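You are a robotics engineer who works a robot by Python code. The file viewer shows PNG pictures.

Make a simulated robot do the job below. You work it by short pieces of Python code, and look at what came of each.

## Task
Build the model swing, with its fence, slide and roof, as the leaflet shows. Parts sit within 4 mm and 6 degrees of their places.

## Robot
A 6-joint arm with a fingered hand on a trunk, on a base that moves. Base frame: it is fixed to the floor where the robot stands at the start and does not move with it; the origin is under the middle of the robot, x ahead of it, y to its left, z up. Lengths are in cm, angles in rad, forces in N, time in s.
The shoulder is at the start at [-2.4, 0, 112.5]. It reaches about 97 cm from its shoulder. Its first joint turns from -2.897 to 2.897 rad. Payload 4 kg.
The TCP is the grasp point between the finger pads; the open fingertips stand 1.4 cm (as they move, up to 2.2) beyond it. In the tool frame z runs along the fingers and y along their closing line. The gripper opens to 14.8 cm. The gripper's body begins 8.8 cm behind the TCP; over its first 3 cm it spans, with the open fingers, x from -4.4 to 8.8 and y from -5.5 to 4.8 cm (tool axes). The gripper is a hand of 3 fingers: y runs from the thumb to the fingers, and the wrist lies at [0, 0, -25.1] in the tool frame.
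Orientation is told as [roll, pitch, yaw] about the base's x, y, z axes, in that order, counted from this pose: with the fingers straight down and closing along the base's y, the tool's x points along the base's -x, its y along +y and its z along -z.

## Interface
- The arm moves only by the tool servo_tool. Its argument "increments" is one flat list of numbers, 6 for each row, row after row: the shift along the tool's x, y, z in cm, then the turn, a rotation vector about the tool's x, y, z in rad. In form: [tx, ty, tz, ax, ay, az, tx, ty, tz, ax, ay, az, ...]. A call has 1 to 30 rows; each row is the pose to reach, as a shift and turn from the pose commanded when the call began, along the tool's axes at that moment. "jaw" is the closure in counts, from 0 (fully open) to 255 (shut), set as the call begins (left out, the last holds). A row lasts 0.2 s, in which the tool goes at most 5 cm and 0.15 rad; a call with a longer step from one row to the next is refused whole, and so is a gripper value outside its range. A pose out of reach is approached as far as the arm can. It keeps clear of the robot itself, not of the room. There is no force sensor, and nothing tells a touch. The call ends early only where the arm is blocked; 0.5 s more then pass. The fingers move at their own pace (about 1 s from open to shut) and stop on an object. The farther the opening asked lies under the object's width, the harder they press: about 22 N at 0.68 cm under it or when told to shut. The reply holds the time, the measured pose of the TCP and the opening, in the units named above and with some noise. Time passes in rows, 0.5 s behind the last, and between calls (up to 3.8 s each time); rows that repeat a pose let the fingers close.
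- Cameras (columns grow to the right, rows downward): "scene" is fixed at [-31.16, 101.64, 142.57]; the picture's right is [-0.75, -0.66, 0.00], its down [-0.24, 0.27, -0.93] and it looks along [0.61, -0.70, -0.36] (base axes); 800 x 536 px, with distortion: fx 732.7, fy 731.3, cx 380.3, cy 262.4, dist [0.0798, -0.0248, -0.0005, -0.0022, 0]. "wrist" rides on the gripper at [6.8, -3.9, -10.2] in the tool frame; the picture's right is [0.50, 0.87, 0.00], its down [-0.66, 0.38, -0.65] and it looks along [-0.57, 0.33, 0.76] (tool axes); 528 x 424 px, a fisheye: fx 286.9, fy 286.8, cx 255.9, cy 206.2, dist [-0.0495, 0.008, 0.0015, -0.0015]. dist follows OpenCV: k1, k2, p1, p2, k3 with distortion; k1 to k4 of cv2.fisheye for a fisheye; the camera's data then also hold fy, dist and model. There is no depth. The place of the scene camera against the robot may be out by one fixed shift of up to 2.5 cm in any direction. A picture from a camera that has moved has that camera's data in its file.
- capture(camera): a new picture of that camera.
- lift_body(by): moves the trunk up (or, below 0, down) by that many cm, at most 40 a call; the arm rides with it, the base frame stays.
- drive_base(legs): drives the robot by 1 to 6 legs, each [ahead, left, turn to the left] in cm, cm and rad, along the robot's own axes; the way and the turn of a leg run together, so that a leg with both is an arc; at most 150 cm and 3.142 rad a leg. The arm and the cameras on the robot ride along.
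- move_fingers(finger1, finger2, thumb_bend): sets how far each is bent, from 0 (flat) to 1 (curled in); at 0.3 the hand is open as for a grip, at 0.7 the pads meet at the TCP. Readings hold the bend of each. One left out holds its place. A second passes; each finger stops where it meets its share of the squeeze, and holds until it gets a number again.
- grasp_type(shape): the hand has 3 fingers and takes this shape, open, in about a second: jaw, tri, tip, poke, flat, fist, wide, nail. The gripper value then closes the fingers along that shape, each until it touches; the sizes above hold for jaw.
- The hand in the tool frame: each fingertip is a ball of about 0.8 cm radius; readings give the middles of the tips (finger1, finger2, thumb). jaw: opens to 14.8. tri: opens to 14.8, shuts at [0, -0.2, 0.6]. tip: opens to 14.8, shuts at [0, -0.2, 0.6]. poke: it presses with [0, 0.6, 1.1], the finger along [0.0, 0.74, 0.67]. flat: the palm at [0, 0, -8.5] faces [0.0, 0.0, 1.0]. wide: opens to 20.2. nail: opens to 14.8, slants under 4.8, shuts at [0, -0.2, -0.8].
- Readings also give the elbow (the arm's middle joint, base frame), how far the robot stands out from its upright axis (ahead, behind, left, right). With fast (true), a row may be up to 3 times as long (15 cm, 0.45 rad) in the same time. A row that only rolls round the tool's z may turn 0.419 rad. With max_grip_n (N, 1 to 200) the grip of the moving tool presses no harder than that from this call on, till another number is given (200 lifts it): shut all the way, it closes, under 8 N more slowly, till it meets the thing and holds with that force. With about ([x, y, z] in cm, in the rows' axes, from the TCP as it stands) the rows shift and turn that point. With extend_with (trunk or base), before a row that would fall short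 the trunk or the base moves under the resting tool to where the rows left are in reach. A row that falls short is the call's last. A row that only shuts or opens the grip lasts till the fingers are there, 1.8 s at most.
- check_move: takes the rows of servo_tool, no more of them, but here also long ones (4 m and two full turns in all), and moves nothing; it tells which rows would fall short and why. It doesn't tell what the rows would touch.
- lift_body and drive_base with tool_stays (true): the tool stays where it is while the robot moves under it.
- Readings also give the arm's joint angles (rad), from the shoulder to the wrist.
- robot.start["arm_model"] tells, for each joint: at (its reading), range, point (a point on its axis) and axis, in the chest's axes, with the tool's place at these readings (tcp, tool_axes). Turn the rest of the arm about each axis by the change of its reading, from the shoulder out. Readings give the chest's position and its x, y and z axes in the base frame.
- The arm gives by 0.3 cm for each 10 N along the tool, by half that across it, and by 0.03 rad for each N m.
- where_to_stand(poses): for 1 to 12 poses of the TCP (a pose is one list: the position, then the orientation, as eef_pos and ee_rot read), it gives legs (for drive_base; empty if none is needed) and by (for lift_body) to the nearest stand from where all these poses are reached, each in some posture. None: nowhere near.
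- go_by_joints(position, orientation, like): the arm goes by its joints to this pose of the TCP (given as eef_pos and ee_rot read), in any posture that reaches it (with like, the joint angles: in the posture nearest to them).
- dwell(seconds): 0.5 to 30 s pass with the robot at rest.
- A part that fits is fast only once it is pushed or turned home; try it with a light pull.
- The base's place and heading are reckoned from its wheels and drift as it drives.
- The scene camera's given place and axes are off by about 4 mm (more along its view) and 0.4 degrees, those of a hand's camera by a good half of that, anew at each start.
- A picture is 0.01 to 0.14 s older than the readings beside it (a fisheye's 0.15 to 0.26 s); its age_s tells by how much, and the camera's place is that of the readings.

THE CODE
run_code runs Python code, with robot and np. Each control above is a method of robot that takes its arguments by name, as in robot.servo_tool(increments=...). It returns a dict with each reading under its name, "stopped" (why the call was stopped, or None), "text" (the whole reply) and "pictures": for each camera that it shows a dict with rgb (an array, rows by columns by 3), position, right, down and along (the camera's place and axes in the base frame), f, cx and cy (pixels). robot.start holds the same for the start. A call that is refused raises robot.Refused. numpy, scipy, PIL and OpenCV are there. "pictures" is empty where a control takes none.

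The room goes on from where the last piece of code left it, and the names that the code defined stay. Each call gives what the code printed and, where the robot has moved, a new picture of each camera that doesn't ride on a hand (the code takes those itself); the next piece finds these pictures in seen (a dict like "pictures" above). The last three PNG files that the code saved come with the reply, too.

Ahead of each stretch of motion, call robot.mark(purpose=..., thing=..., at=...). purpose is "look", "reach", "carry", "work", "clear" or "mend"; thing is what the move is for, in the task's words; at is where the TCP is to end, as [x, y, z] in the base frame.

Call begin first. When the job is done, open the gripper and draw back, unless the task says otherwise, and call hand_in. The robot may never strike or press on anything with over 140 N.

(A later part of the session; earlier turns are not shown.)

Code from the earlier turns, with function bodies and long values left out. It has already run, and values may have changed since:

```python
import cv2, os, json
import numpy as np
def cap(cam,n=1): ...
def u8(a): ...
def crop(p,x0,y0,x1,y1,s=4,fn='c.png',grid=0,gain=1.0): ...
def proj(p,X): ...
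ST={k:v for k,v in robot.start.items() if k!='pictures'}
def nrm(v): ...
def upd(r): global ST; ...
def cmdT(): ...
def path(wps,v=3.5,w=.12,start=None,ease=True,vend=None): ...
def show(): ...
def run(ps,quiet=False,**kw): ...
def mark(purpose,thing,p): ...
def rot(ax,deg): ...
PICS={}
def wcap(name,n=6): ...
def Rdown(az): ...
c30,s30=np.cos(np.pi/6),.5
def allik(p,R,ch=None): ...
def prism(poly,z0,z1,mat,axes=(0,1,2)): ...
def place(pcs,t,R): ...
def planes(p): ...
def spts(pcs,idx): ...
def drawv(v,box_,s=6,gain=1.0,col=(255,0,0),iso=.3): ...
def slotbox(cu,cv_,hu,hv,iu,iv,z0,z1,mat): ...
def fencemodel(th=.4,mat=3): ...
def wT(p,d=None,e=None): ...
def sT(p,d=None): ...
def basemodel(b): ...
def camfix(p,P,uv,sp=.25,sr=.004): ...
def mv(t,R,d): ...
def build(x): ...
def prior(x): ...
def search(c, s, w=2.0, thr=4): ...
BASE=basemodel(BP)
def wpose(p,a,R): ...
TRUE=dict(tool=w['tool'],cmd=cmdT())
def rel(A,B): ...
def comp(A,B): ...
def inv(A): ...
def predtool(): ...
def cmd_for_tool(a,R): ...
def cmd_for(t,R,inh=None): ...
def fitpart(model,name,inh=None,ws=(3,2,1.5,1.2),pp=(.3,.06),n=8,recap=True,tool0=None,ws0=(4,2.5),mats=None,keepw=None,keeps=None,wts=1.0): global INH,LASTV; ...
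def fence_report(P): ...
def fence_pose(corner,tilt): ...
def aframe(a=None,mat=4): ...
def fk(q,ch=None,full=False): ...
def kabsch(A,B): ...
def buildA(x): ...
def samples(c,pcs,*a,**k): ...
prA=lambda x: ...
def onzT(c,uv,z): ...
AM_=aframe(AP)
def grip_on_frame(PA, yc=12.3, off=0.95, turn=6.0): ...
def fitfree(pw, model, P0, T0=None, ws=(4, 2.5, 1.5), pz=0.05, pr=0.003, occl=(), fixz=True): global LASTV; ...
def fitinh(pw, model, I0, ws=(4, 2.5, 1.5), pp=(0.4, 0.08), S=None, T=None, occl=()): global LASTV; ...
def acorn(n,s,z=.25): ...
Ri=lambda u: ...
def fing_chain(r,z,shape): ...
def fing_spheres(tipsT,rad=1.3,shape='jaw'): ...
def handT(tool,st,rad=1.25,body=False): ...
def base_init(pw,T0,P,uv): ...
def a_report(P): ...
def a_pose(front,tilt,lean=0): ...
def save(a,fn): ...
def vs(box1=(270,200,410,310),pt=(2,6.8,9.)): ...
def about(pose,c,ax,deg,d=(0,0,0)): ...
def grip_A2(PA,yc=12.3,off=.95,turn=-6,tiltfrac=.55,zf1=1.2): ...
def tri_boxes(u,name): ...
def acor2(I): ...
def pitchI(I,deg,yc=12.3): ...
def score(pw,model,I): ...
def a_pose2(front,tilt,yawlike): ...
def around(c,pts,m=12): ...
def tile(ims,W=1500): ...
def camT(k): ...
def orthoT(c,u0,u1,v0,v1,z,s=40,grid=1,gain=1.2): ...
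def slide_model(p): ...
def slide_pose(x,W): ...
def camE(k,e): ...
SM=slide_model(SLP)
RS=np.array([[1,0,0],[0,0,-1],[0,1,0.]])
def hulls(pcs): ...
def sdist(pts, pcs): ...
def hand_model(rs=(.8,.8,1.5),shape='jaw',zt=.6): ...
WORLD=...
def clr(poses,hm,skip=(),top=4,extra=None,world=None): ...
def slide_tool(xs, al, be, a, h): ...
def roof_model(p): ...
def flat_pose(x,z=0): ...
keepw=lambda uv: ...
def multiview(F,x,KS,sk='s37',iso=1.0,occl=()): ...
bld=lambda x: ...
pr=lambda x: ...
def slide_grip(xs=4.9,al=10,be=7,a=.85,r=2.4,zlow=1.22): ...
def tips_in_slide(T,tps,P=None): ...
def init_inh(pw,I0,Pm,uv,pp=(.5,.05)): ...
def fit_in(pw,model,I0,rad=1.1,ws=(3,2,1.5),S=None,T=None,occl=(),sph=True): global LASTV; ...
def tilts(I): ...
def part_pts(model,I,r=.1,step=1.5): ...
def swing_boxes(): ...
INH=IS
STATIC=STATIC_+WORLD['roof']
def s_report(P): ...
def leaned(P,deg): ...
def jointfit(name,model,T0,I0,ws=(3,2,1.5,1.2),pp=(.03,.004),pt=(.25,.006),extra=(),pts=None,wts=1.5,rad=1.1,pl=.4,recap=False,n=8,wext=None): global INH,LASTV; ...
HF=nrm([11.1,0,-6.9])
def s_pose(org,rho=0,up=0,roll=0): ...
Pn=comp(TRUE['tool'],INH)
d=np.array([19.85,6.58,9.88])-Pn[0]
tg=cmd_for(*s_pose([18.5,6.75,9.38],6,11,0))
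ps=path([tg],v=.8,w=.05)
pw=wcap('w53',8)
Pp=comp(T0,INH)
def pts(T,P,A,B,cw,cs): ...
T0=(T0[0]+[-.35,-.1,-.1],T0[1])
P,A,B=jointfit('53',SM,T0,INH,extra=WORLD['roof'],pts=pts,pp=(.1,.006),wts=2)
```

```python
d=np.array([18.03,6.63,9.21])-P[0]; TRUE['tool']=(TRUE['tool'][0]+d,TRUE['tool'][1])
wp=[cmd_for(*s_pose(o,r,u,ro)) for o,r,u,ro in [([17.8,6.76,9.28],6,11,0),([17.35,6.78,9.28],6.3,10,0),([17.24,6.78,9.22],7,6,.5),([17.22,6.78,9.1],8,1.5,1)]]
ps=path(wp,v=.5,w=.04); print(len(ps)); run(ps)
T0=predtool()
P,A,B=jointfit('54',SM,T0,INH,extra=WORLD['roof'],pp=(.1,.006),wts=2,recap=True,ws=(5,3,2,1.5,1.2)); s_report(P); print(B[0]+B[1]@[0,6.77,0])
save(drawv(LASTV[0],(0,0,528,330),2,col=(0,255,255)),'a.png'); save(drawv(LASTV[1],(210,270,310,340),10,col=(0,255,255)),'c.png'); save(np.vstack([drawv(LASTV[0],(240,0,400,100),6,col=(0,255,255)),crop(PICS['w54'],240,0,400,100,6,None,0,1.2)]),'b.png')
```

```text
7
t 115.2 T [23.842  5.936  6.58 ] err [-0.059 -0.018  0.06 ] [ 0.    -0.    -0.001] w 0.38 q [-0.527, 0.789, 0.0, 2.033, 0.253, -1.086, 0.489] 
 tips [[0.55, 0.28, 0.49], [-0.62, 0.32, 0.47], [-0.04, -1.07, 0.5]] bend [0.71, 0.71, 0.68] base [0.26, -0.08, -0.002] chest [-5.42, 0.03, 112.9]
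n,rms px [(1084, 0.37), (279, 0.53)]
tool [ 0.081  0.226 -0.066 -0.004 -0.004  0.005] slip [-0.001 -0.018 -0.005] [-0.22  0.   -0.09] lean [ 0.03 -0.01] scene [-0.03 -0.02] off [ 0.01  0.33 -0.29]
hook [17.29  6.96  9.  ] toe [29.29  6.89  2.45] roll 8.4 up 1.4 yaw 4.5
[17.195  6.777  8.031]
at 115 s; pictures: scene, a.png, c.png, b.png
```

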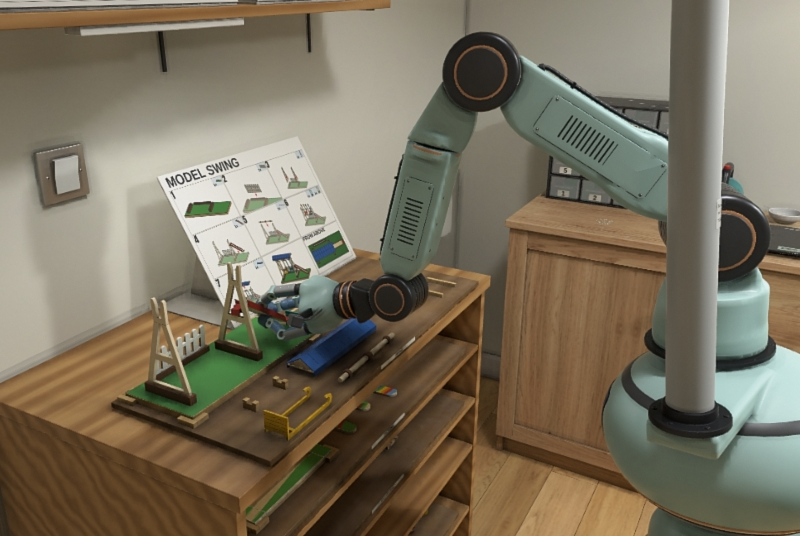

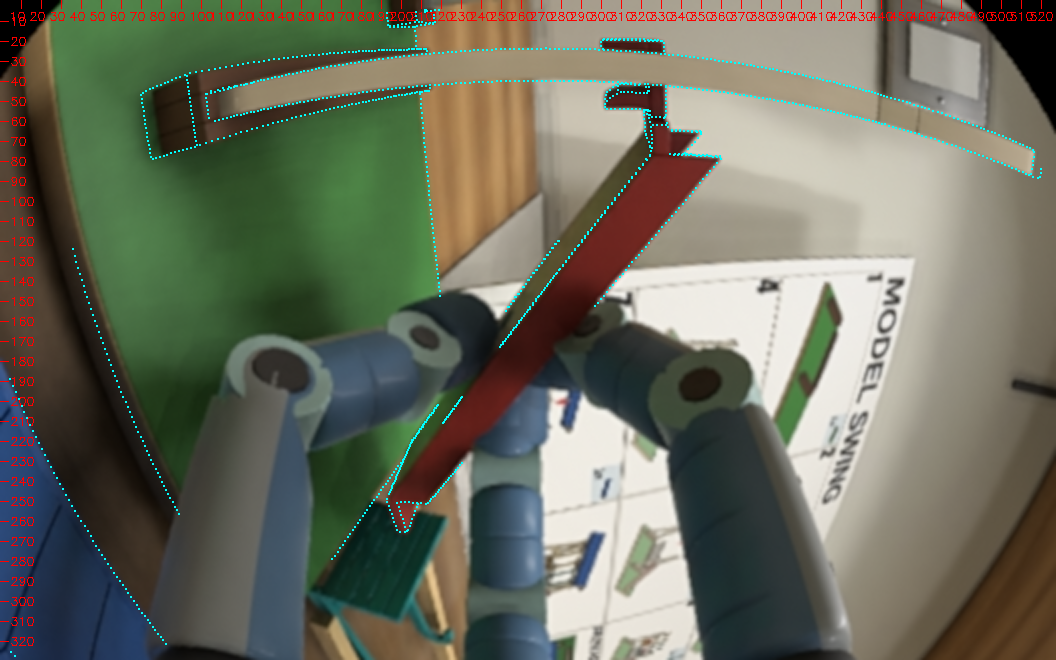

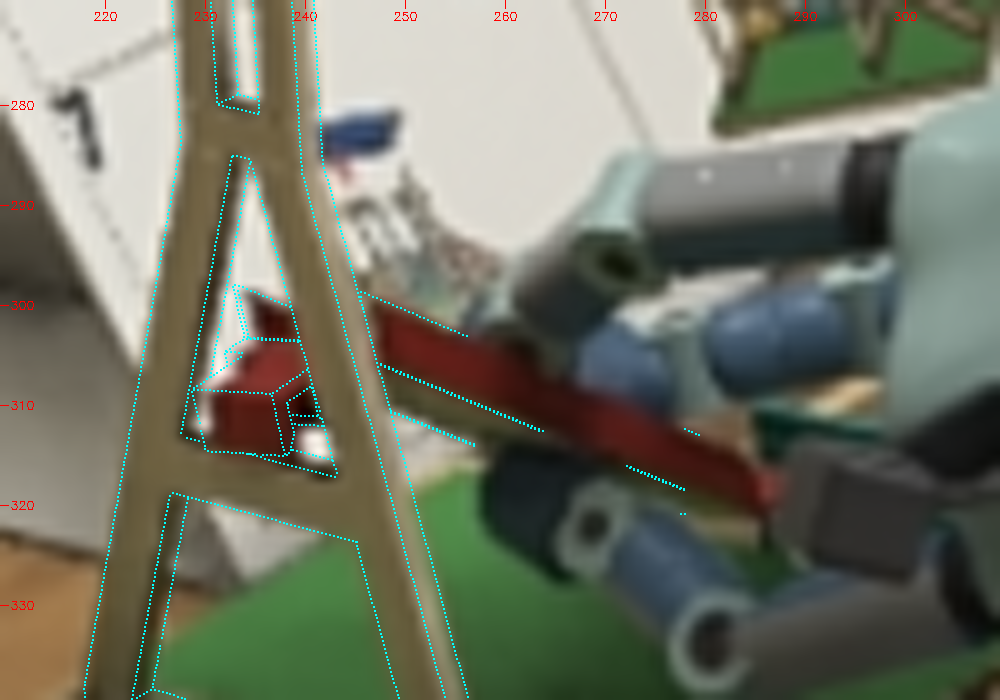

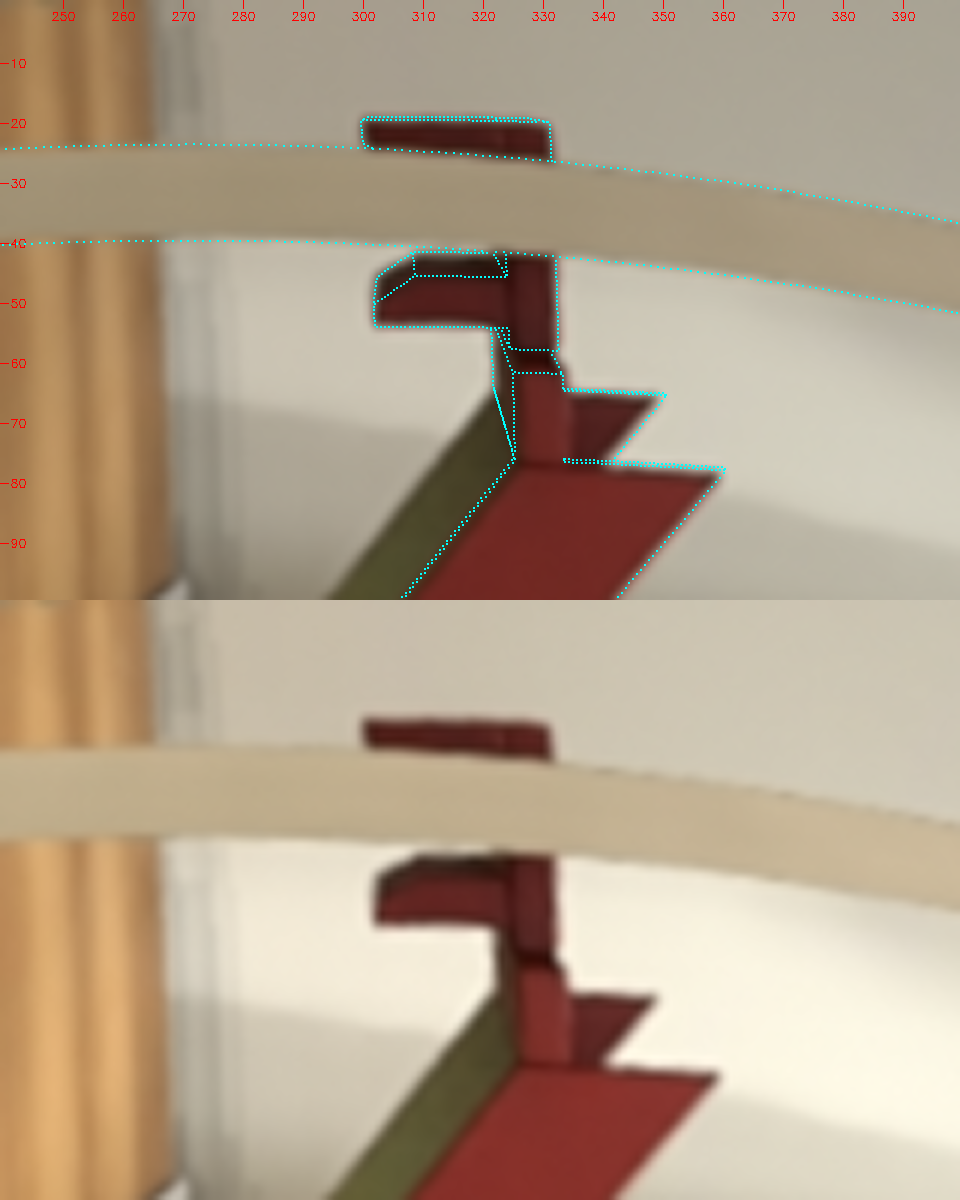

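```python
d=np.array([17.29,6.68,9.02])-P[0]; TRUE['tool']=(TRUE['tool'][0]+d,TRUE['tool'][1]); Tn=TRUE['tool']; hk=np.array([17.19,6.78,8.2])
seq=[(Tn[0]+[-.1,.08,dz],Tn[1]) for dz in (-.12,-.35,-.6)]
last=(Tn[0]+[-.1,.1,-.84],Tn[1]); seq+=[about(last,hk,[0,1,0],.4),about(last,hk,[0,1,0],.9)]
run([cmd_for_tool(*t) for t in seq])
P,A,B=jointfit('55',SM,predtool(),INH,extra=WORLD['roof'],pp=(.1,.01),wts=2,recap=True,ws=(5,3,2,1.5,1.2)); s_report(P); print(B[0]+B[1]@[0,6.77,0])
save(drawv(LASTV[0],(0,0,528,330),2,col=(0,255,255)),'a.png'); save(drawv(LASTV[1],(210,270,310,340),10,col=(0,255,255)),'c.png'); save(np.vstack([drawv(LASTV[0],(240,0,400,100),6,col=(0,255,255)),crop(PICS['w55'],240,0,400,100,6,None,0,1.2)]),'b.png')
```

```text
t 116.4 T [23.79  6.13  5.59] err [0.033 0.076 0.013] [ 0.001 -0.003 -0.002] w 0.38 q [-0.525, 0.817, 0.0, 2.018, 0.244, -1.101, 0.506] 
 tips [[0.55, 0.28, 0.49], [-0.62, 0.32, 0.47], [-0.04, -1.07, 0.5]] bend [0.71, 0.71, 0.68] base [0.26, -0.08, -0.002] chest [-5.41, 0.03, 112.9]
n,rms px [(959, 0.33), (270, 0.52)]
tool [ 0.04  -0.053  0.02   0.01  -0.012 -0.001] slip [ 0.004  0.07  -0.001] [-0.33  0.02 -0.2 ] lean [0.15 0.16] scene [-0.14  0.16] off [ 0.05 -0.   -0.25]
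hook [17.2   6.77  8.13] toe [29.17  6.68  1.53] roll 8.1 up 1.1 yaw 4.2
[17.214  6.777  8.03 ]
at 116 s; pictures: scene, a.png, c.png, b.png
```

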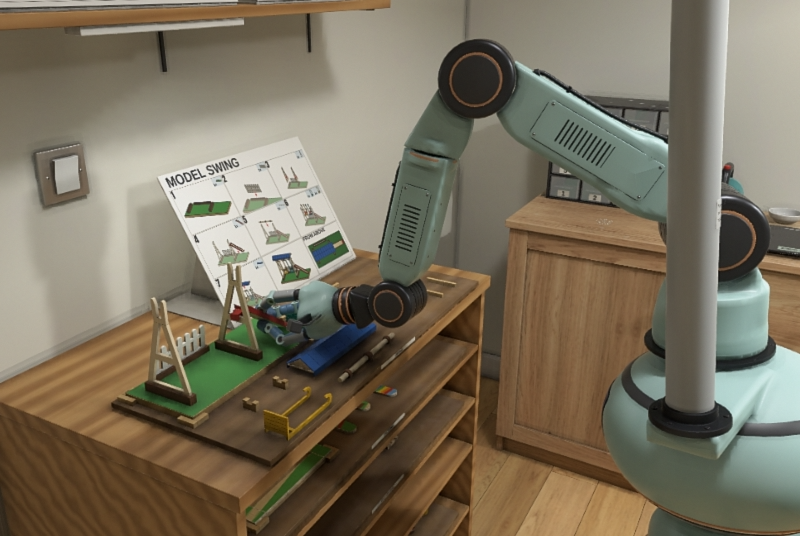

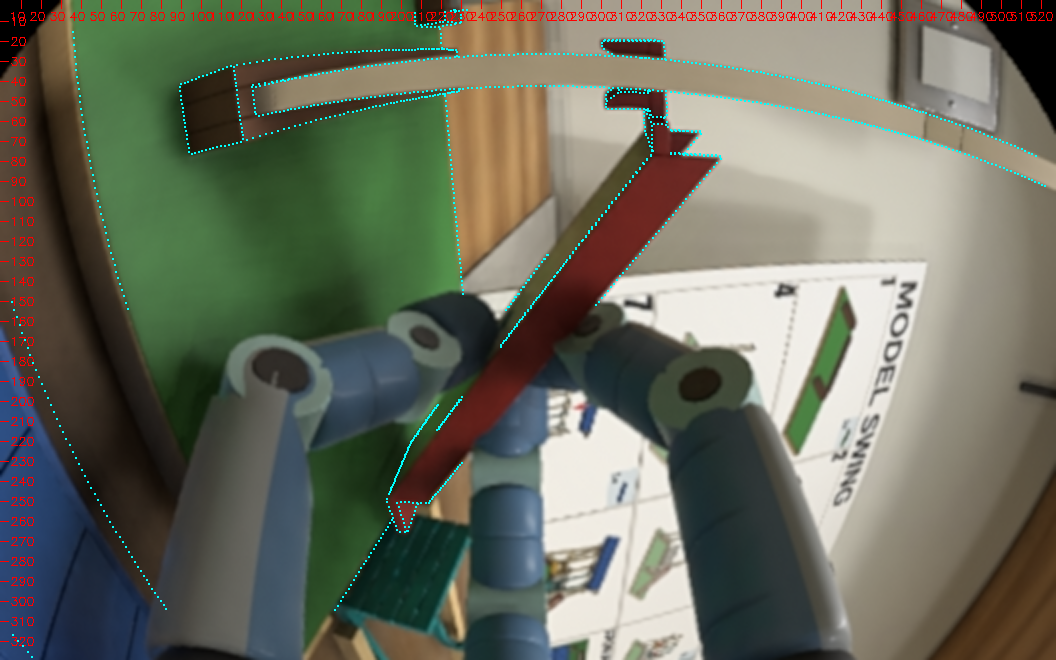

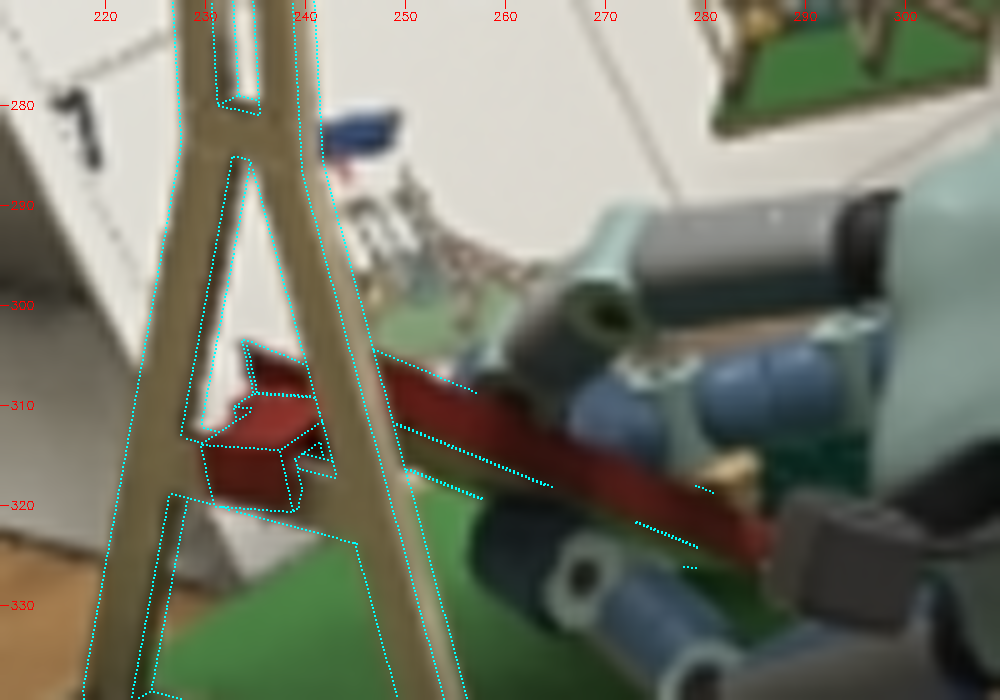

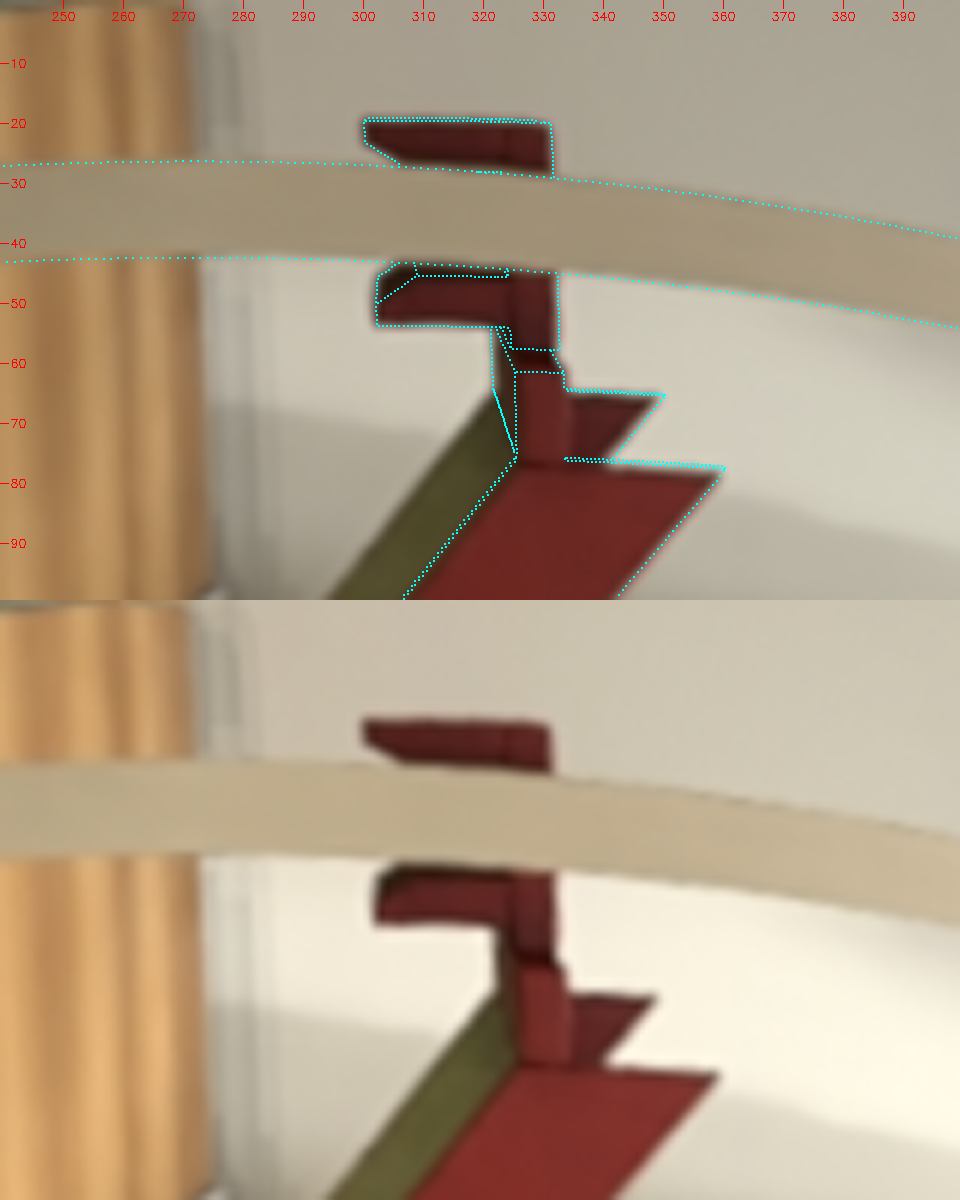

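```python
Tn=TRUE['tool']; hk=P[0].copy()
seq=[about(Tn,hk,[0,1,0],.4,(-.1,.02,0)),about(Tn,hk,[0,1,0],.8,(-.2,.04,0))]
run([cmd_for_tool(*t) for t in seq])
PB_home=leaned(B,-1.2)
P,A,B=jointfit('56',SM,predtool(),INH,extra=WORLD['roof'],pp=(.1,.01),wts=2,recap=True,ws=(5,3,2,1.5,1.2),pl=1.0); s_report(P); print(B[0]+B[1]@[0,6.77,0]); a_report(B); a_report(A)
save(drawv(LASTV[0],(0,0,528,330),2,col=(0,255,255)),'a.png'); save(drawv(LASTV[1],(210,250,310,340),10,col=(0,255,255)),'c.png')
```

```text
t 117.2 T [23.574  6.021  5.59 ] err [ 0.056 -0.073  0.105] [ 0.001  0.004 -0.003] w 0.38 q [-0.527, 0.82, 0.0, 2.016, 0.241, -1.105, 0.527] 
 tips [[0.55, 0.28, 0.49], [-0.62, 0.32, 0.47], [-0.04, -1.07, 0.5]] bend [0.71, 0.71, 0.68] base [0.26, -0.08, -0.002] chest [-5.41, 0.03, 112.9]
n,rms px [(961, 0.32), (267, 0.47)]
tool [ 0.003 -0.01  -0.024  0.002  0.011  0.   ] slip [-0.023 -0.018 -0.042] [ 0.13 -0.38  0.14] lean [ 0.09 -0.59] scene [-0.07  0.09] off [ 0.06 -0.01 -0.27]
hook [17.01  6.78  8.13] toe [28.86  6.74  1.32] roll 7.8 up 0.1 yaw 4.4
[17.024  6.777  8.033]
front [17.051  2.755  1.276] back [17.028 10.755  1.25 ] lean(+U) -0.13 tilt(+V) 0.19
front [2.011 2.763 1.251] back [ 1.981 10.763  1.207] lean(+U) -1.13 tilt(+V) 0.31
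at 117 s; pictures: scene, a.png, c.png
```

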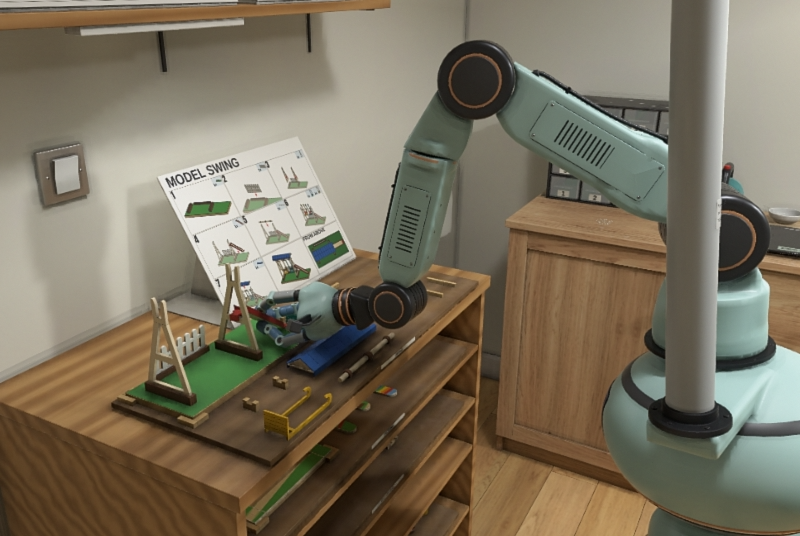

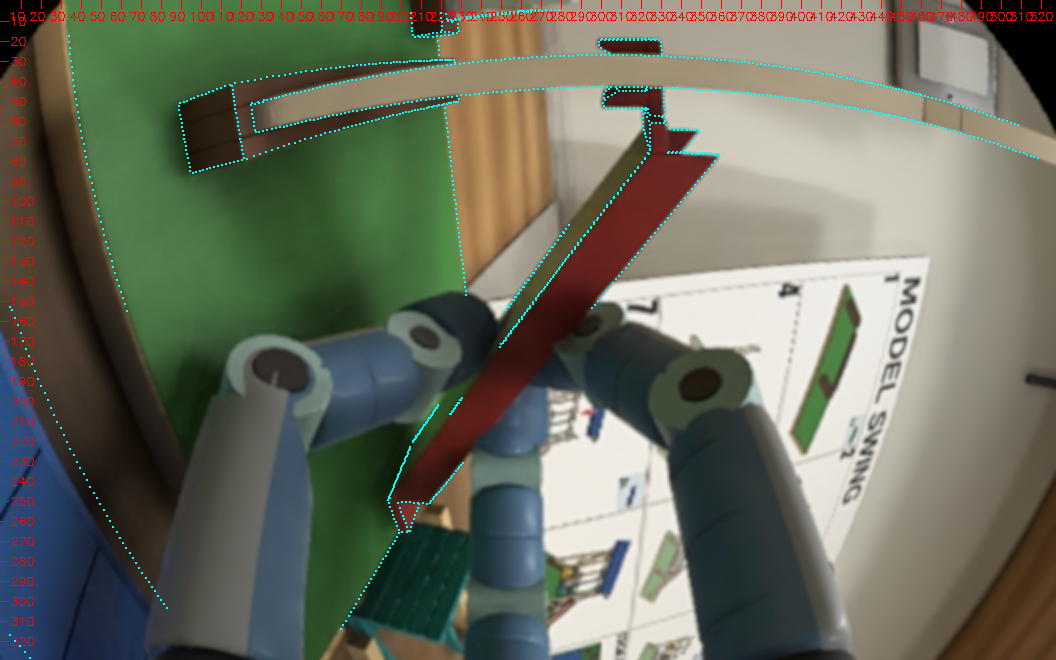

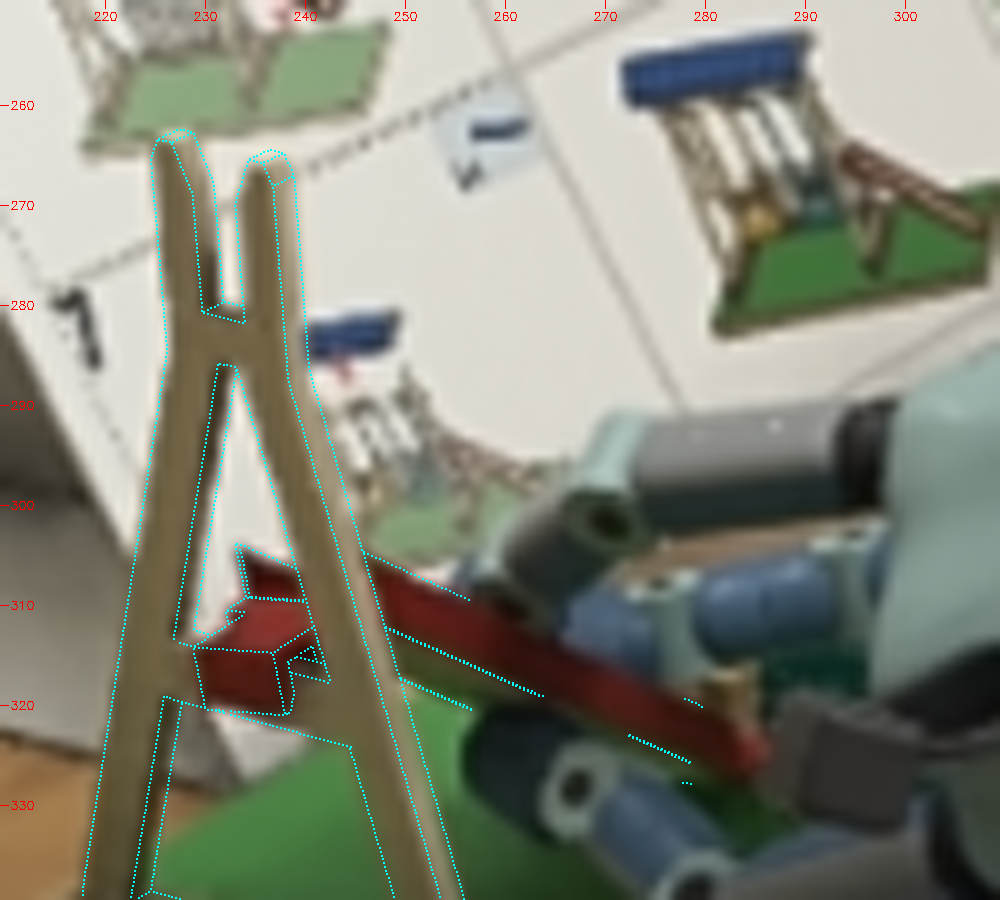

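```python
PB_home=B; WORLD['frB']=place(AM_,*PB_home); PSL=P; Tn=TRUE['tool']
PS_home=(np.array([17.02,6.78,8.04]),RS); WORLD['slide']=place(SM,*PS_home)
for rs in [(2.9,2.9,1.6),(3.1,3.1,1.9),(2.6,2.6,2.6)]:
    for dv in ([0,-1,0],[0,-1,.1],[0,-1,.2],[.1,-1,.15]):
        ps=[(Tn[0]+np.array(dv)*s,Tn[1]) for s in np.arange(0,3.5,.25)]
        print(rs,dv,clr(ps,hand_model(rs),top=3))
def cyl(x0,x1,r,mat,n=16): return prism([[r*np.cos(a),r*np.sin(a)] for a in (np.arange(n)+.5)*2*np.pi/n],x0,x1,mat,axes=(1,2,0))
save(tile([orthoT(camT(k),17,38,-13.5,-9.5,.73,70) for k in ['w0','w1','w21','w22','w25','w28']]),'a.png')
```

```text
(2.9, 2.9, 1.6) [0, -1, 0] [(-0.09, 'slide', 'th.2', 0), (0.11, 'roof', 'th.0', 13), (0.5, 'base', 'th.0', 0)]
(2.9, 2.9, 1.6) [0, -1, 0.1] [(-0.14, 'slide', 'th.2', 3), (0.39, 'roof', 'th.0', 13), (0.5, 'base', 'th.0', 0)]
(2.9, 2.9, 1.6) [0, -1, 0.2] [(-0.2, 'slide', 'th.2', 3), (0.5, 'base', 'th.0', 0), (0.67, 'roof', 'th.0', 13)]
(2.9, 2.9, 1.6) [0.1, -1, 0.15] [(-0.22, 'slide', 'th.2', 3), (0.5, 'base', 'th.0', 0), (0.53, 'roof', 'th.0', 13)]
(3.1, 3.1, 1.9) [0, -1, 0] [(-0.07, 'roof', 'th.0', 13), (0.19, 'slide', 'f1.2', 7), (0.35, 'base', 'th.0', 0)]
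(3.1, 3.1, 1.9) [0, -1, 0.1] [(0.15, 'slide', 'th.2', 2), (0.21, 'roof', 'th.0', 13), (0.35, 'base', 'th.0', 0)]
(3.1, 3.1, 1.9) [0, -1, 0.2] [(0.09, 'slide', 'th.2', 3), (0.35, 'base', 'th.0', 0), (0.49, 'roof', 'th.0', 13)]
(3.1, 3.1, 1.9) [0.1, -1, 0.15] [(0.08, 'slide', 'th.2', 3), (0.35, 'base', 'th.0', 0), (0.35, 'roof', 'th.0', 13)]
(2.6, 2.6, 2.6) [0, -1, 0] [(-0.48, 'roof', 'th.0', 13), (-0.03, 'slide', 'f1.2', 7), (0.05, 'base', 'th.0', 0)]
(2.6, 2.6, 2.6) [0, -1, 0.1] [(-0.2, 'roof', 'th.0', 13), (0.05, 'base', 'th.0', 0), (0.1, 'slide', 'f1.2', 6)]
(2.6, 2.6, 2.6) [0, -1, 0.2] [(0.05, 'base', 'th.0', 0), (0.08, 'roof', 'th.0', 13), (0.21, 'slide', 'f1.2', 6)]
(2.6, 2.6, 2.6) [0.1, -1, 0.15] [(-0.06, 'roof', 'th.0', 13), (0.05, 'base', 'th.0', 0), (0.24, 'slide', 'f1.2', 0)]
at 117 s; pictures: a.png
```

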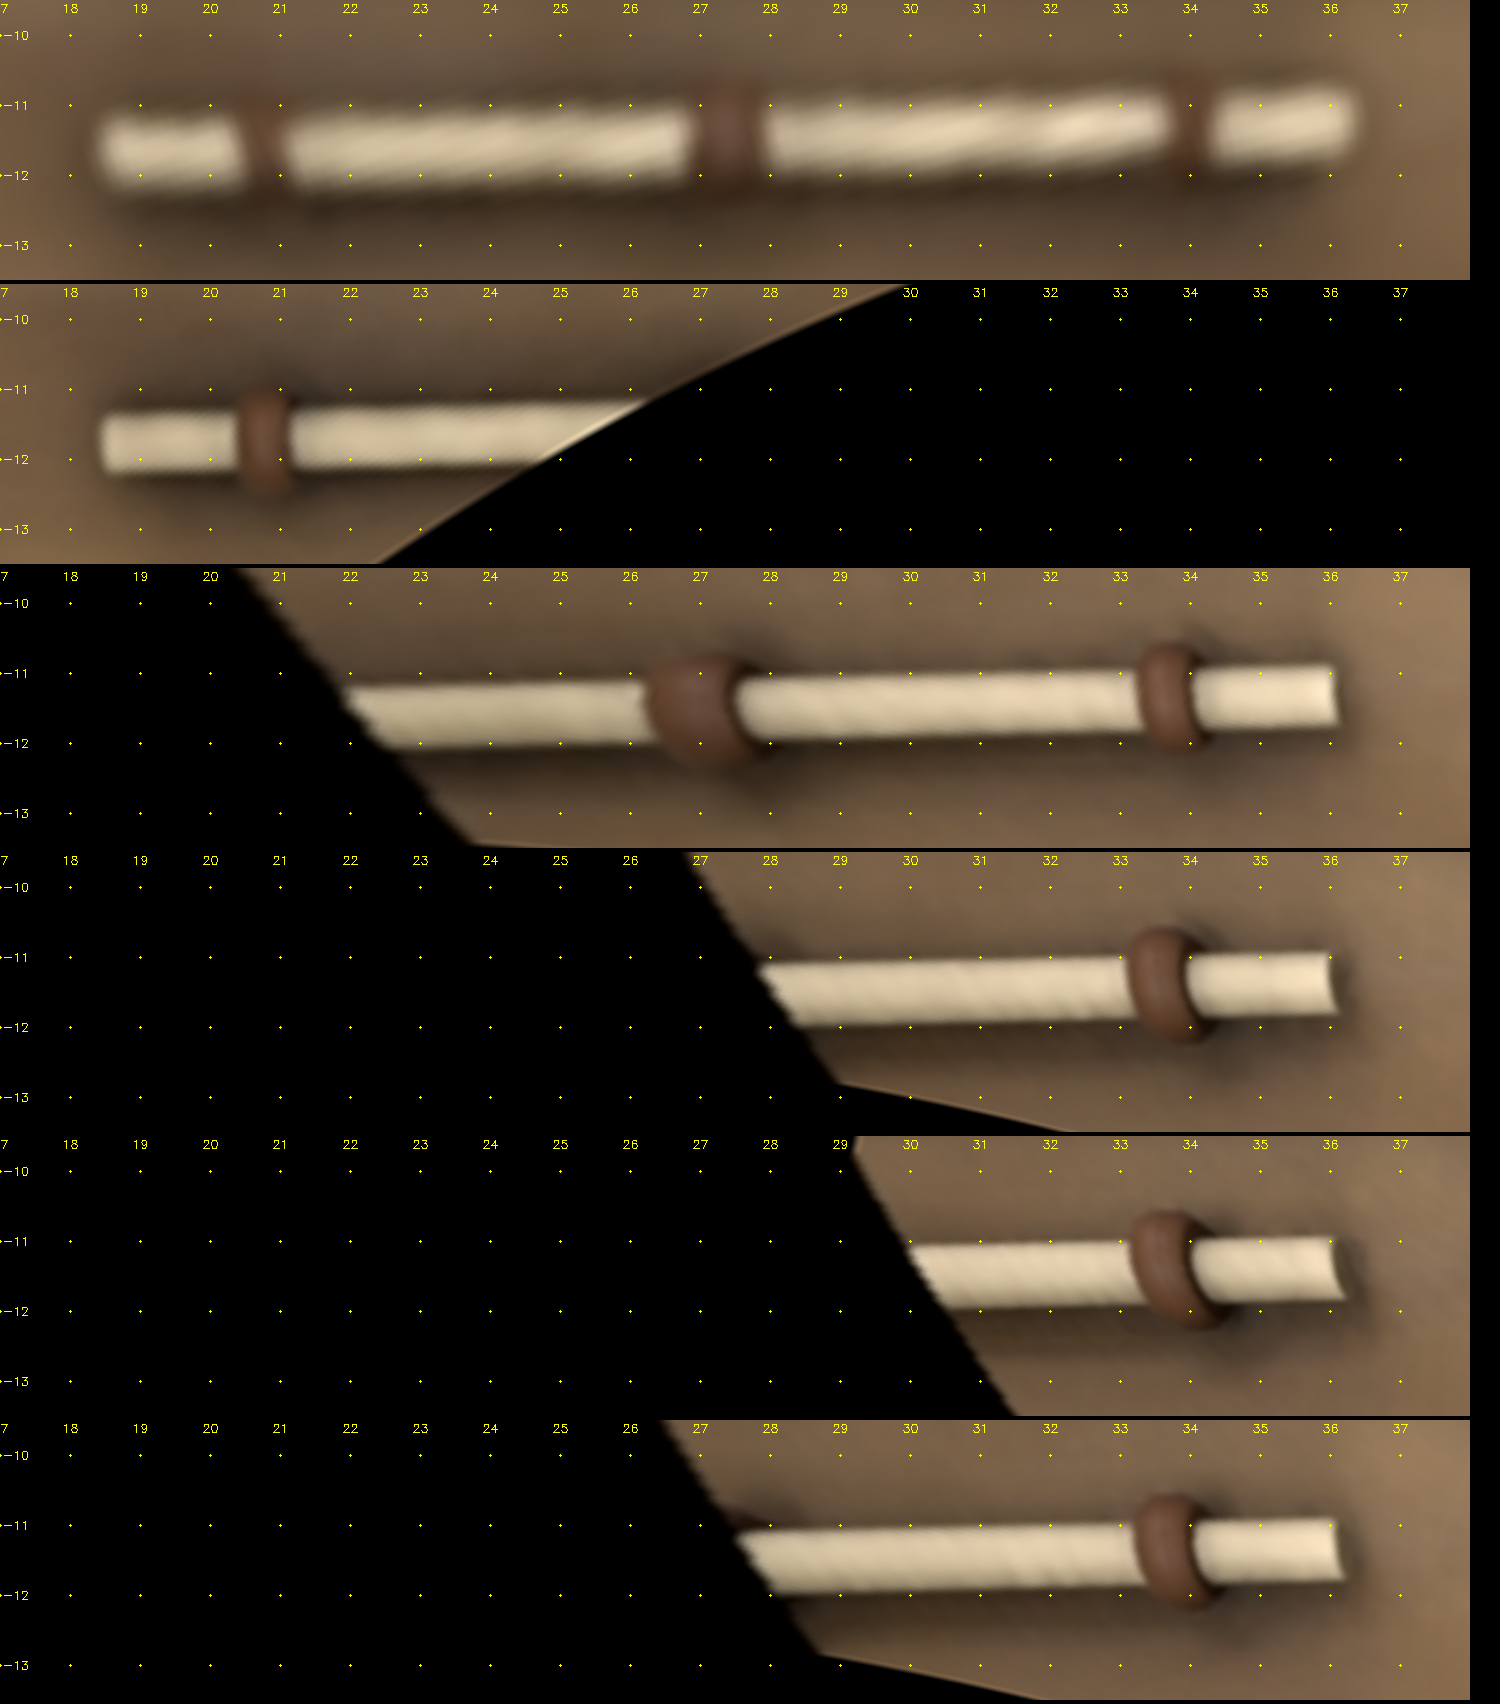

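```python
BL,BR,CR=8.85,.4,.73
def beam_model(L=BL,r=BR,cr=CR,c1=6.5,w1=.35,w0=.55): return [cyl(-L,L,r,9),cyl(-w0,w0,cr,10),cyl(c1-w1,c1+w1,cr,10),cyl(-c1-w1,-c1+w1,cr,10)]
BM=beam_model(); PBm=(np.array([27.3,-11.55,.73]),rot([0,0,1],1.45)); WORLD['beam']=place(BM,*PBm)
def beam_grip(az,lone,xg,off=.45):
    R=rot([0,0,1],1.45)@Rdown(az); e=R@np.array(list(lone)+[0]); return PBm[0]+PBm[1]@[xg,0,0]-off*e+[0,0,.36-.73],R
for az,lone,xg in [(210,(0,-1),2.4),(30,(0,-1),-2.4),(270,(-c30,.5),2.4),(270,(-c30,.5),-2.4),(270,(-c30,.5),0)]:
    G=beam_grip(az,lone,xg); print(az,G[0].round(2),[q.round(2) for q in allik(*G)],clr(G,hand_model((2.3,2.3,2.3),'nail',-.8),top=3,skip=('mat','table')))
    I=rel(G,PBm)
    for tilt in (20,30,40):
        Tl=comp((np.array([9.5,6.8,14.4]),rot([1,0,0],tilt)),inv(I)); print('  ',tilt,[q.round(2) for q in allik(*Tl)],clr(Tl,hand_model((2.3,2.3,2.3),'nail',-.8),top=2))
print({k:v for k,v in ST.items() if k not in('text','fingertips')})
```

```text
210 [ 29.71 -11.94   0.36] [array([-0.44,  0.56,  0.  ,  1.93, -0.11,  0.53, -2.84])] [(0.03, 'beam', 'f2.2', 0), (0.14, 'roof', 'th.1', 0), (5.13, 'base', 'th.0', 0)]
   20 [array([-0.7 ,  0.72,  0.  ,  1.2 , -0.33,  0.83, -2.47]), array([-0.7 ,  0.73,  0.  ,  1.2 ,  2.81, -0.83,  0.67])] [(1.03, 'frB', 'f1.1', 0), (4.49, 'slide', 'body', 0)]
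   30 [array([-0.73,  0.66,  0.  ,  1.4 , -0.61,  0.6 , -2.2 ]), array([-0.73,  0.66,  0.  ,  1.4 ,  2.53, -0.6 ,  0.94])] [(1.05, 'frB', 'f1.1', 0), (3.76, 'slide', 'body', 0)]
   40 [array([-0.75,  0.62,  0.  ,  1.55, -1.1 ,  0.47, -1.71]), array([-0.75,  0.62,  0.  ,  1.55,  2.04, -0.47,  1.43])] [(0.99, 'frB', 'f1.1', 0), (2.78, 'slide', 'body', 0)]
30 [ 24.89 -11.16   0.36] [array([-0.53,  0.6 ,  0.  ,  1.85, -0.12,  0.57,  0.4 ])] [(0.03, 'beam', 'f2.2', 0), (1.03, 'roof', 'f2.1', 0), (5.08, 'yellow', 'f1.0', 0)]
   20 [array([-0.76,  0.83,  0.  ,  1.01, -0.33,  0.93,  0.7 ]), array([-0.76,  0.83,  0.  ,  1.  ,  2.81, -0.93, -2.44])] [(0.5, 'frA', 'f1.1', 0), (4.14, 'frB', 'f2.0', 0)]
   30 [array([-0.79,  0.74,  0.  ,  1.23, -0.58,  0.7 ,  0.94]), array([-0.79,  0.74,  0.  ,  1.23,  2.56, -0.7 , -2.2 ])] [(0.38, 'frA', 'f1.1', 0), (4.2, 'frB', 'f2.0', 0)]
   40 [array([-0.82,  0.69,  0.  ,  1.4 ,  2.15, -0.55, -1.79]), array([-0.82,  0.69,  0.  ,  1.4 , -0.99,  0.55,  1.35])] [(0.44, 'frA', 'f1.1', 0), (4.28, 'frB', 'f2.1', 0)]
270 [ 29.69 -11.04   0.36] [array([-0.43,  0.58,  0.  ,  1.9 , -0.11,  0.55,  2.39])] [(0.03, 'beam', 'th.2', 0), (0.87, 'roof', 'f1.1', 0), (5.66, 'teal', 'cam', 0)]
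   20 [array([-0.69,  0.74,  0.  ,  1.16, -0.32,  0.85,  2.75]), array([-0.69,  0.74,  0.  ,  1.15,  2.82, -0.85, -0.4 ])] [(0.27, 'frB', 'f1.1', 0), (4.44, 'frA', 'th.0', 0)]
   30 [array([-0.72,  0.67,  0.  ,  1.36,  2.56, -0.62, -0.14])] [(0.11, 'frB', 'f1.1', 0), (4.11, 'slide', 'body', 0)]
   40 [array([-0.75,  0.63,  0.  ,  1.52,  2.09, -0.48,  0.33]), array([-0.75,  0.63,  0.  ,  1.52, -1.06,  0.48, -2.81])] [(0.16, 'frB', 'f1.1', 0), (3.24, 'slide', 'body', 0)]
270 [ 24.89 -11.16   0.36] [array([-0.53,  0.6 ,  0.  ,  1.86, -0.12,  0.57,  2.5 ])] [(0.03, 'beam', 'f1.2', 0), (1.03, 'roof', 'f1.1', 0), (5.08, 'yellow', 'th.0', 0)]
   20 [array([-0.76,  0.83,  0.  ,  1.01, -0.33,  0.93,  2.79]), array([-0.76,  0.83,  0.  ,  1.  ,  2.81, -0.93, -0.35])] [(0.5, 'frA', 'th.1', 0), (4.14, 'frB', 'f1.0', 0)]
   30 [array([-0.79,  0.74,  0.  ,  1.23,  2.56, -0.7 , -0.11])] [(0.38, 'frA', 'th.1', 0), (4.2, 'frB', 'f1.0', 0)]
   40 [array([-0.82,  0.7 ,  0.  ,  1.4 ,  2.15, -0.55,  0.3 ]), array([-0.82,  0.69,  0.  ,  1.4 , -0.99,  0.55, -2.84])] [(0.44, 'frA', 'th.1', 0), (4.28, 'frB', 'f1.1', 0)]
270 [ 27.29 -11.1    0.36] [array([-0.48,  0.59,  0.  ,  1.88, -0.12,  0.56,  2.45])] [(0.27, 'beam', 'f2.2', 0), (0.95, 'roof', 'f1.1', 0), (5.66, 'teal', 'cam', 0)]
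   20 [array([-0.72,  0.78,  0.  ,  1.09, -0.33,  0.89,  2.77]), array([-0.72,  0.78,  0.  ,  1.09,  2.81, -0.89, -0.37])] [(2.1, 'frB', 'f1.1', 0), (2.39, 'frA', 'th.1', 0)]
   30 [array([-0.75,  0.7 ,  0.  ,  1.3 ,  2.56, -0.66, -0.12])] [(2.12, 'frB', 'f1.1', 0), (2.42, 'frA', 'th.1', 0)]
   40 [array([-0.78,  0.66,  0.  ,  1.47,  2.12, -0.51,  0.32]), array([-0.78,  0.66,  0.  ,  1.47, -1.03,  0.51, -2.82])] [(2.21, 'frB', 'f1.1', 0), (2.51, 'frA', 'th.1', 0)]
{'stopped': None, 't': 117.2, 'eef_pos': [56.73, 29.6, 91.29], 'ee_rot': [1.207, 0.611, -1.466], 'width': 0.38, 'shape': 'jaw', 'bend': [0.71, 0.71, 0.68], 'joint angles': [-0.527, 0.82, 0.0, 2.016, 0.241, -1.105, 0.527], 'elbow': [26.22, 15.13, 131.52], 'trunk travel left (down, up)': [-27.5, 4.2], 'robot x, y, heading': [0.26, -0.08, -0.002], 'stands out': [58.7, 27.8, 36.6, 26.0], 'chest position': [-5.41, 0.03, 112.9], 'chest axes': [[0.9912, 0.0, -0.1322], [0.0, 1.0, 0.0], [0.1322, 0.0, 0.9912]], 'arm_model': {'at': [-0.74683, -0.14469, 0.0, 1.89246, -0.09355, 1.2973, -0.80303], 'range': [[-2.86234, 2.86234], [-1.46608, 2.05949], [0.0, 0.0], [0.03491, 2.56563], [-2.86234, 2.86234], [-2.00713, 2.00713], [-3.00197, 3.00197]], 'point': [[3.0, 0.0, -16.75], [3.0, 0.0, 0.0], [1.81, -1.1, 11.11], [1.8, -1.11, 37.6], [10.28, 6.74, 39.39], [27.26, 22.45, 35.25], [28.19, 22.45, 28.32]], 'axis': [[0.0, 0.0, -1.0], [-0.6793, 0.7339, 0.0], [0.0, 0.0, 0.0], [-0.6793, 0.7339, 0.0], [0.7224, 0.6687, -0.1761], [-0.6884, 0.7195, -0.0919], [0.1323, -0.0001, -0.9912]], 'slides': [False, False, False, False, False, False, False], 'tcp': [30.57, 22.45, 10.41], 'tool_axes': [[-0.9912, 0.0, -0.1323], [0.0, 1.0, -0.0001], [0.1323, -0.0001, -0.9912]]}, "joints allow a turn about the tool's z of": [2.443, -3.491]}
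at 117 s; pictures: none, as the robot has not moved
```

```python
mark('clear','slide',cmdT()[0]+[0,-5,3])
upd(robot.move_fingers(finger1=.565,finger2=.565,thumb_bend=.638)); show()
P,A,B=jointfit('57',SM,predtool(),rel(predtool(),(np.array([17.02,6.78,8.04]),RS)),extra=WORLD['roof'],pp=(.2,.05),wts=2,recap=True,ws=(6,4,3,2,1.5,1.2),pl=1.0); s_report(P); a_report(B)
save(drawv(LASTV[0],(0,0,528,330),2,col=(0,255,255)),'a.png'); save(drawv(LASTV[1],(210,250,310,340),10,col=(0,255,255)),'c.png')
```

```text
t 118.5 T [23.562  6.013  5.58 ] err [ 0.045 -0.081  0.095] [ 0.001  0.004 -0.003] w 1.69 q [-0.527, 0.82, 0.0, 2.016, 0.241, -1.105, 0.529] 
 tips [[1.36, 0.81, 0.48], [-1.41, 0.93, 0.39], [-0.01, -2.01, 0.55]] bend [0.66, 0.66, 0.63] base [0.26, -0.08, -0.002] chest [-5.42, 0.03, 112.9]
n,rms px [(1010, 0.37), (282, 0.47)]
tool [-0.041 -0.009 -0.012  0.001  0.004 -0.002] slip [-0.039  0.098 -0.069] [-0.31 -0.51 -0.18] lean [ 0.04 -0.06] scene [-0.02  0.03] off [ 0.01 -0.02 -0.28]
hook [16.95  6.88  7.99] toe [28.78  6.79  1.14] roll 0.3 up 0.3 yaw -0.3
front [17.052  2.755  1.276] back [17.029 10.755  1.25 ] lean(+U) -0.19 tilt(+V) 0.19
at 118 s; pictures: scene, a.png, c.png
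```

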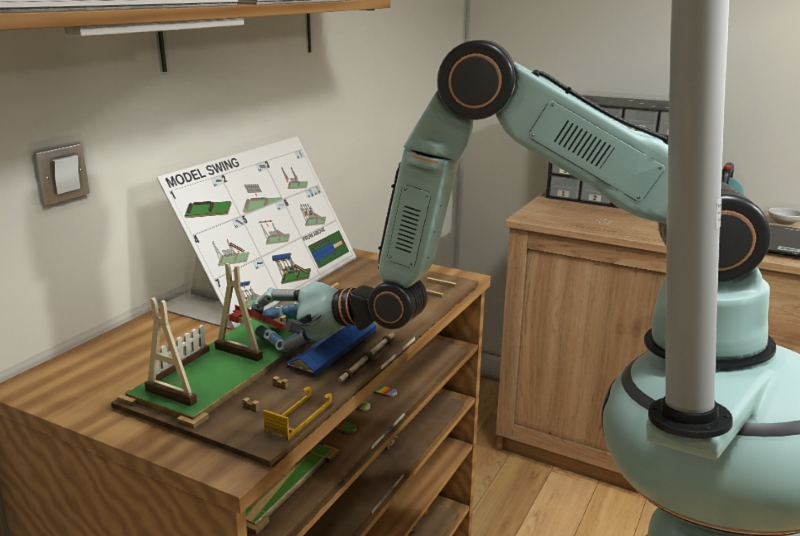

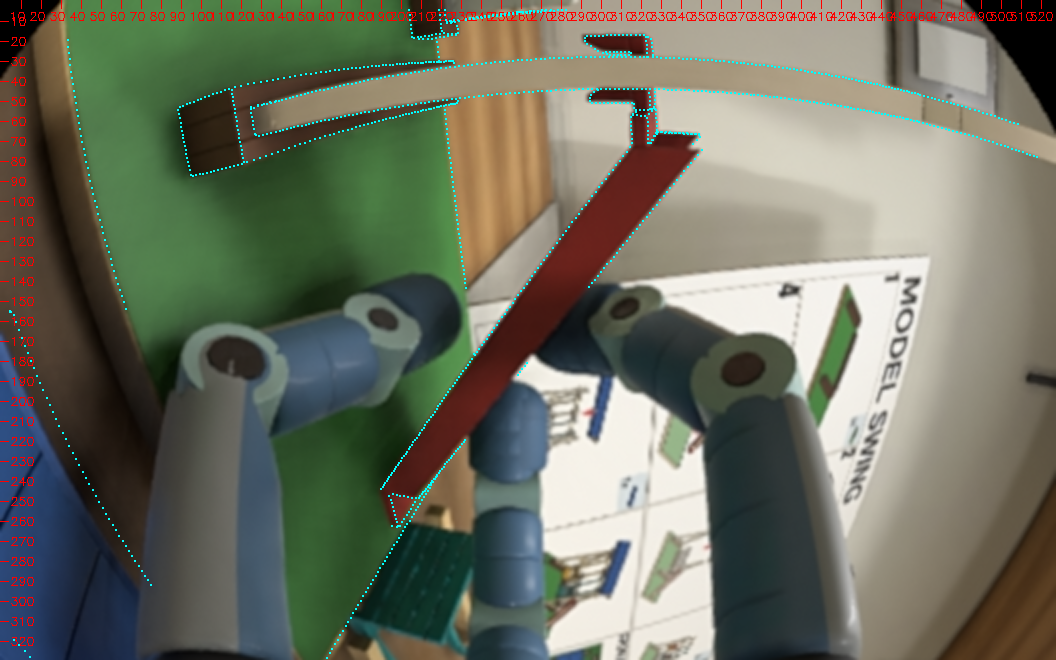

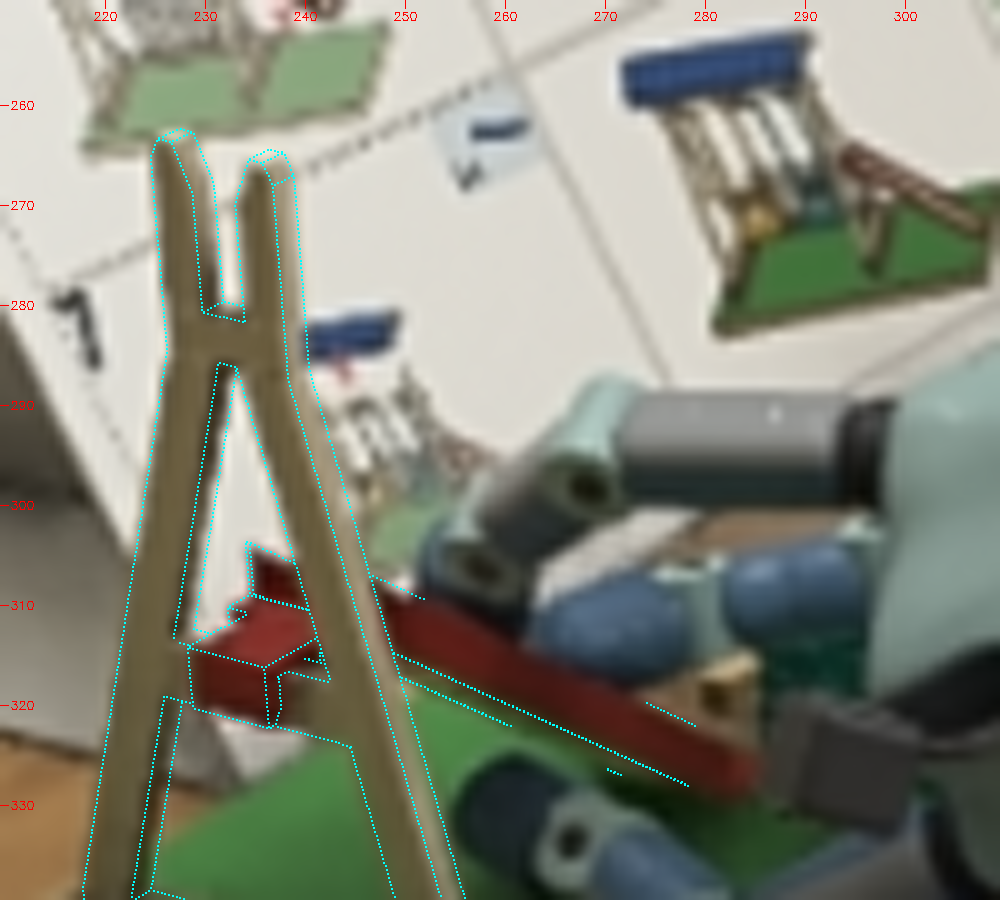

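```python
PS_home=P; PB_home=B; WORLD['slide']=place(SM,*PS_home); WORLD['frB']=place(AM_,*PB_home)
r=robot.capture(camera='wrist'); print(r['text'][:900]); print({k:v for k,v in r.items() if k in('fingertips','bend')})
save(cv2.resize(u8(r['pictures']['wrist']['rgb']),None,fx=2,fy=2),'a.png')
```

```text
taken
{}
at 118 s; pictures: a.png
```

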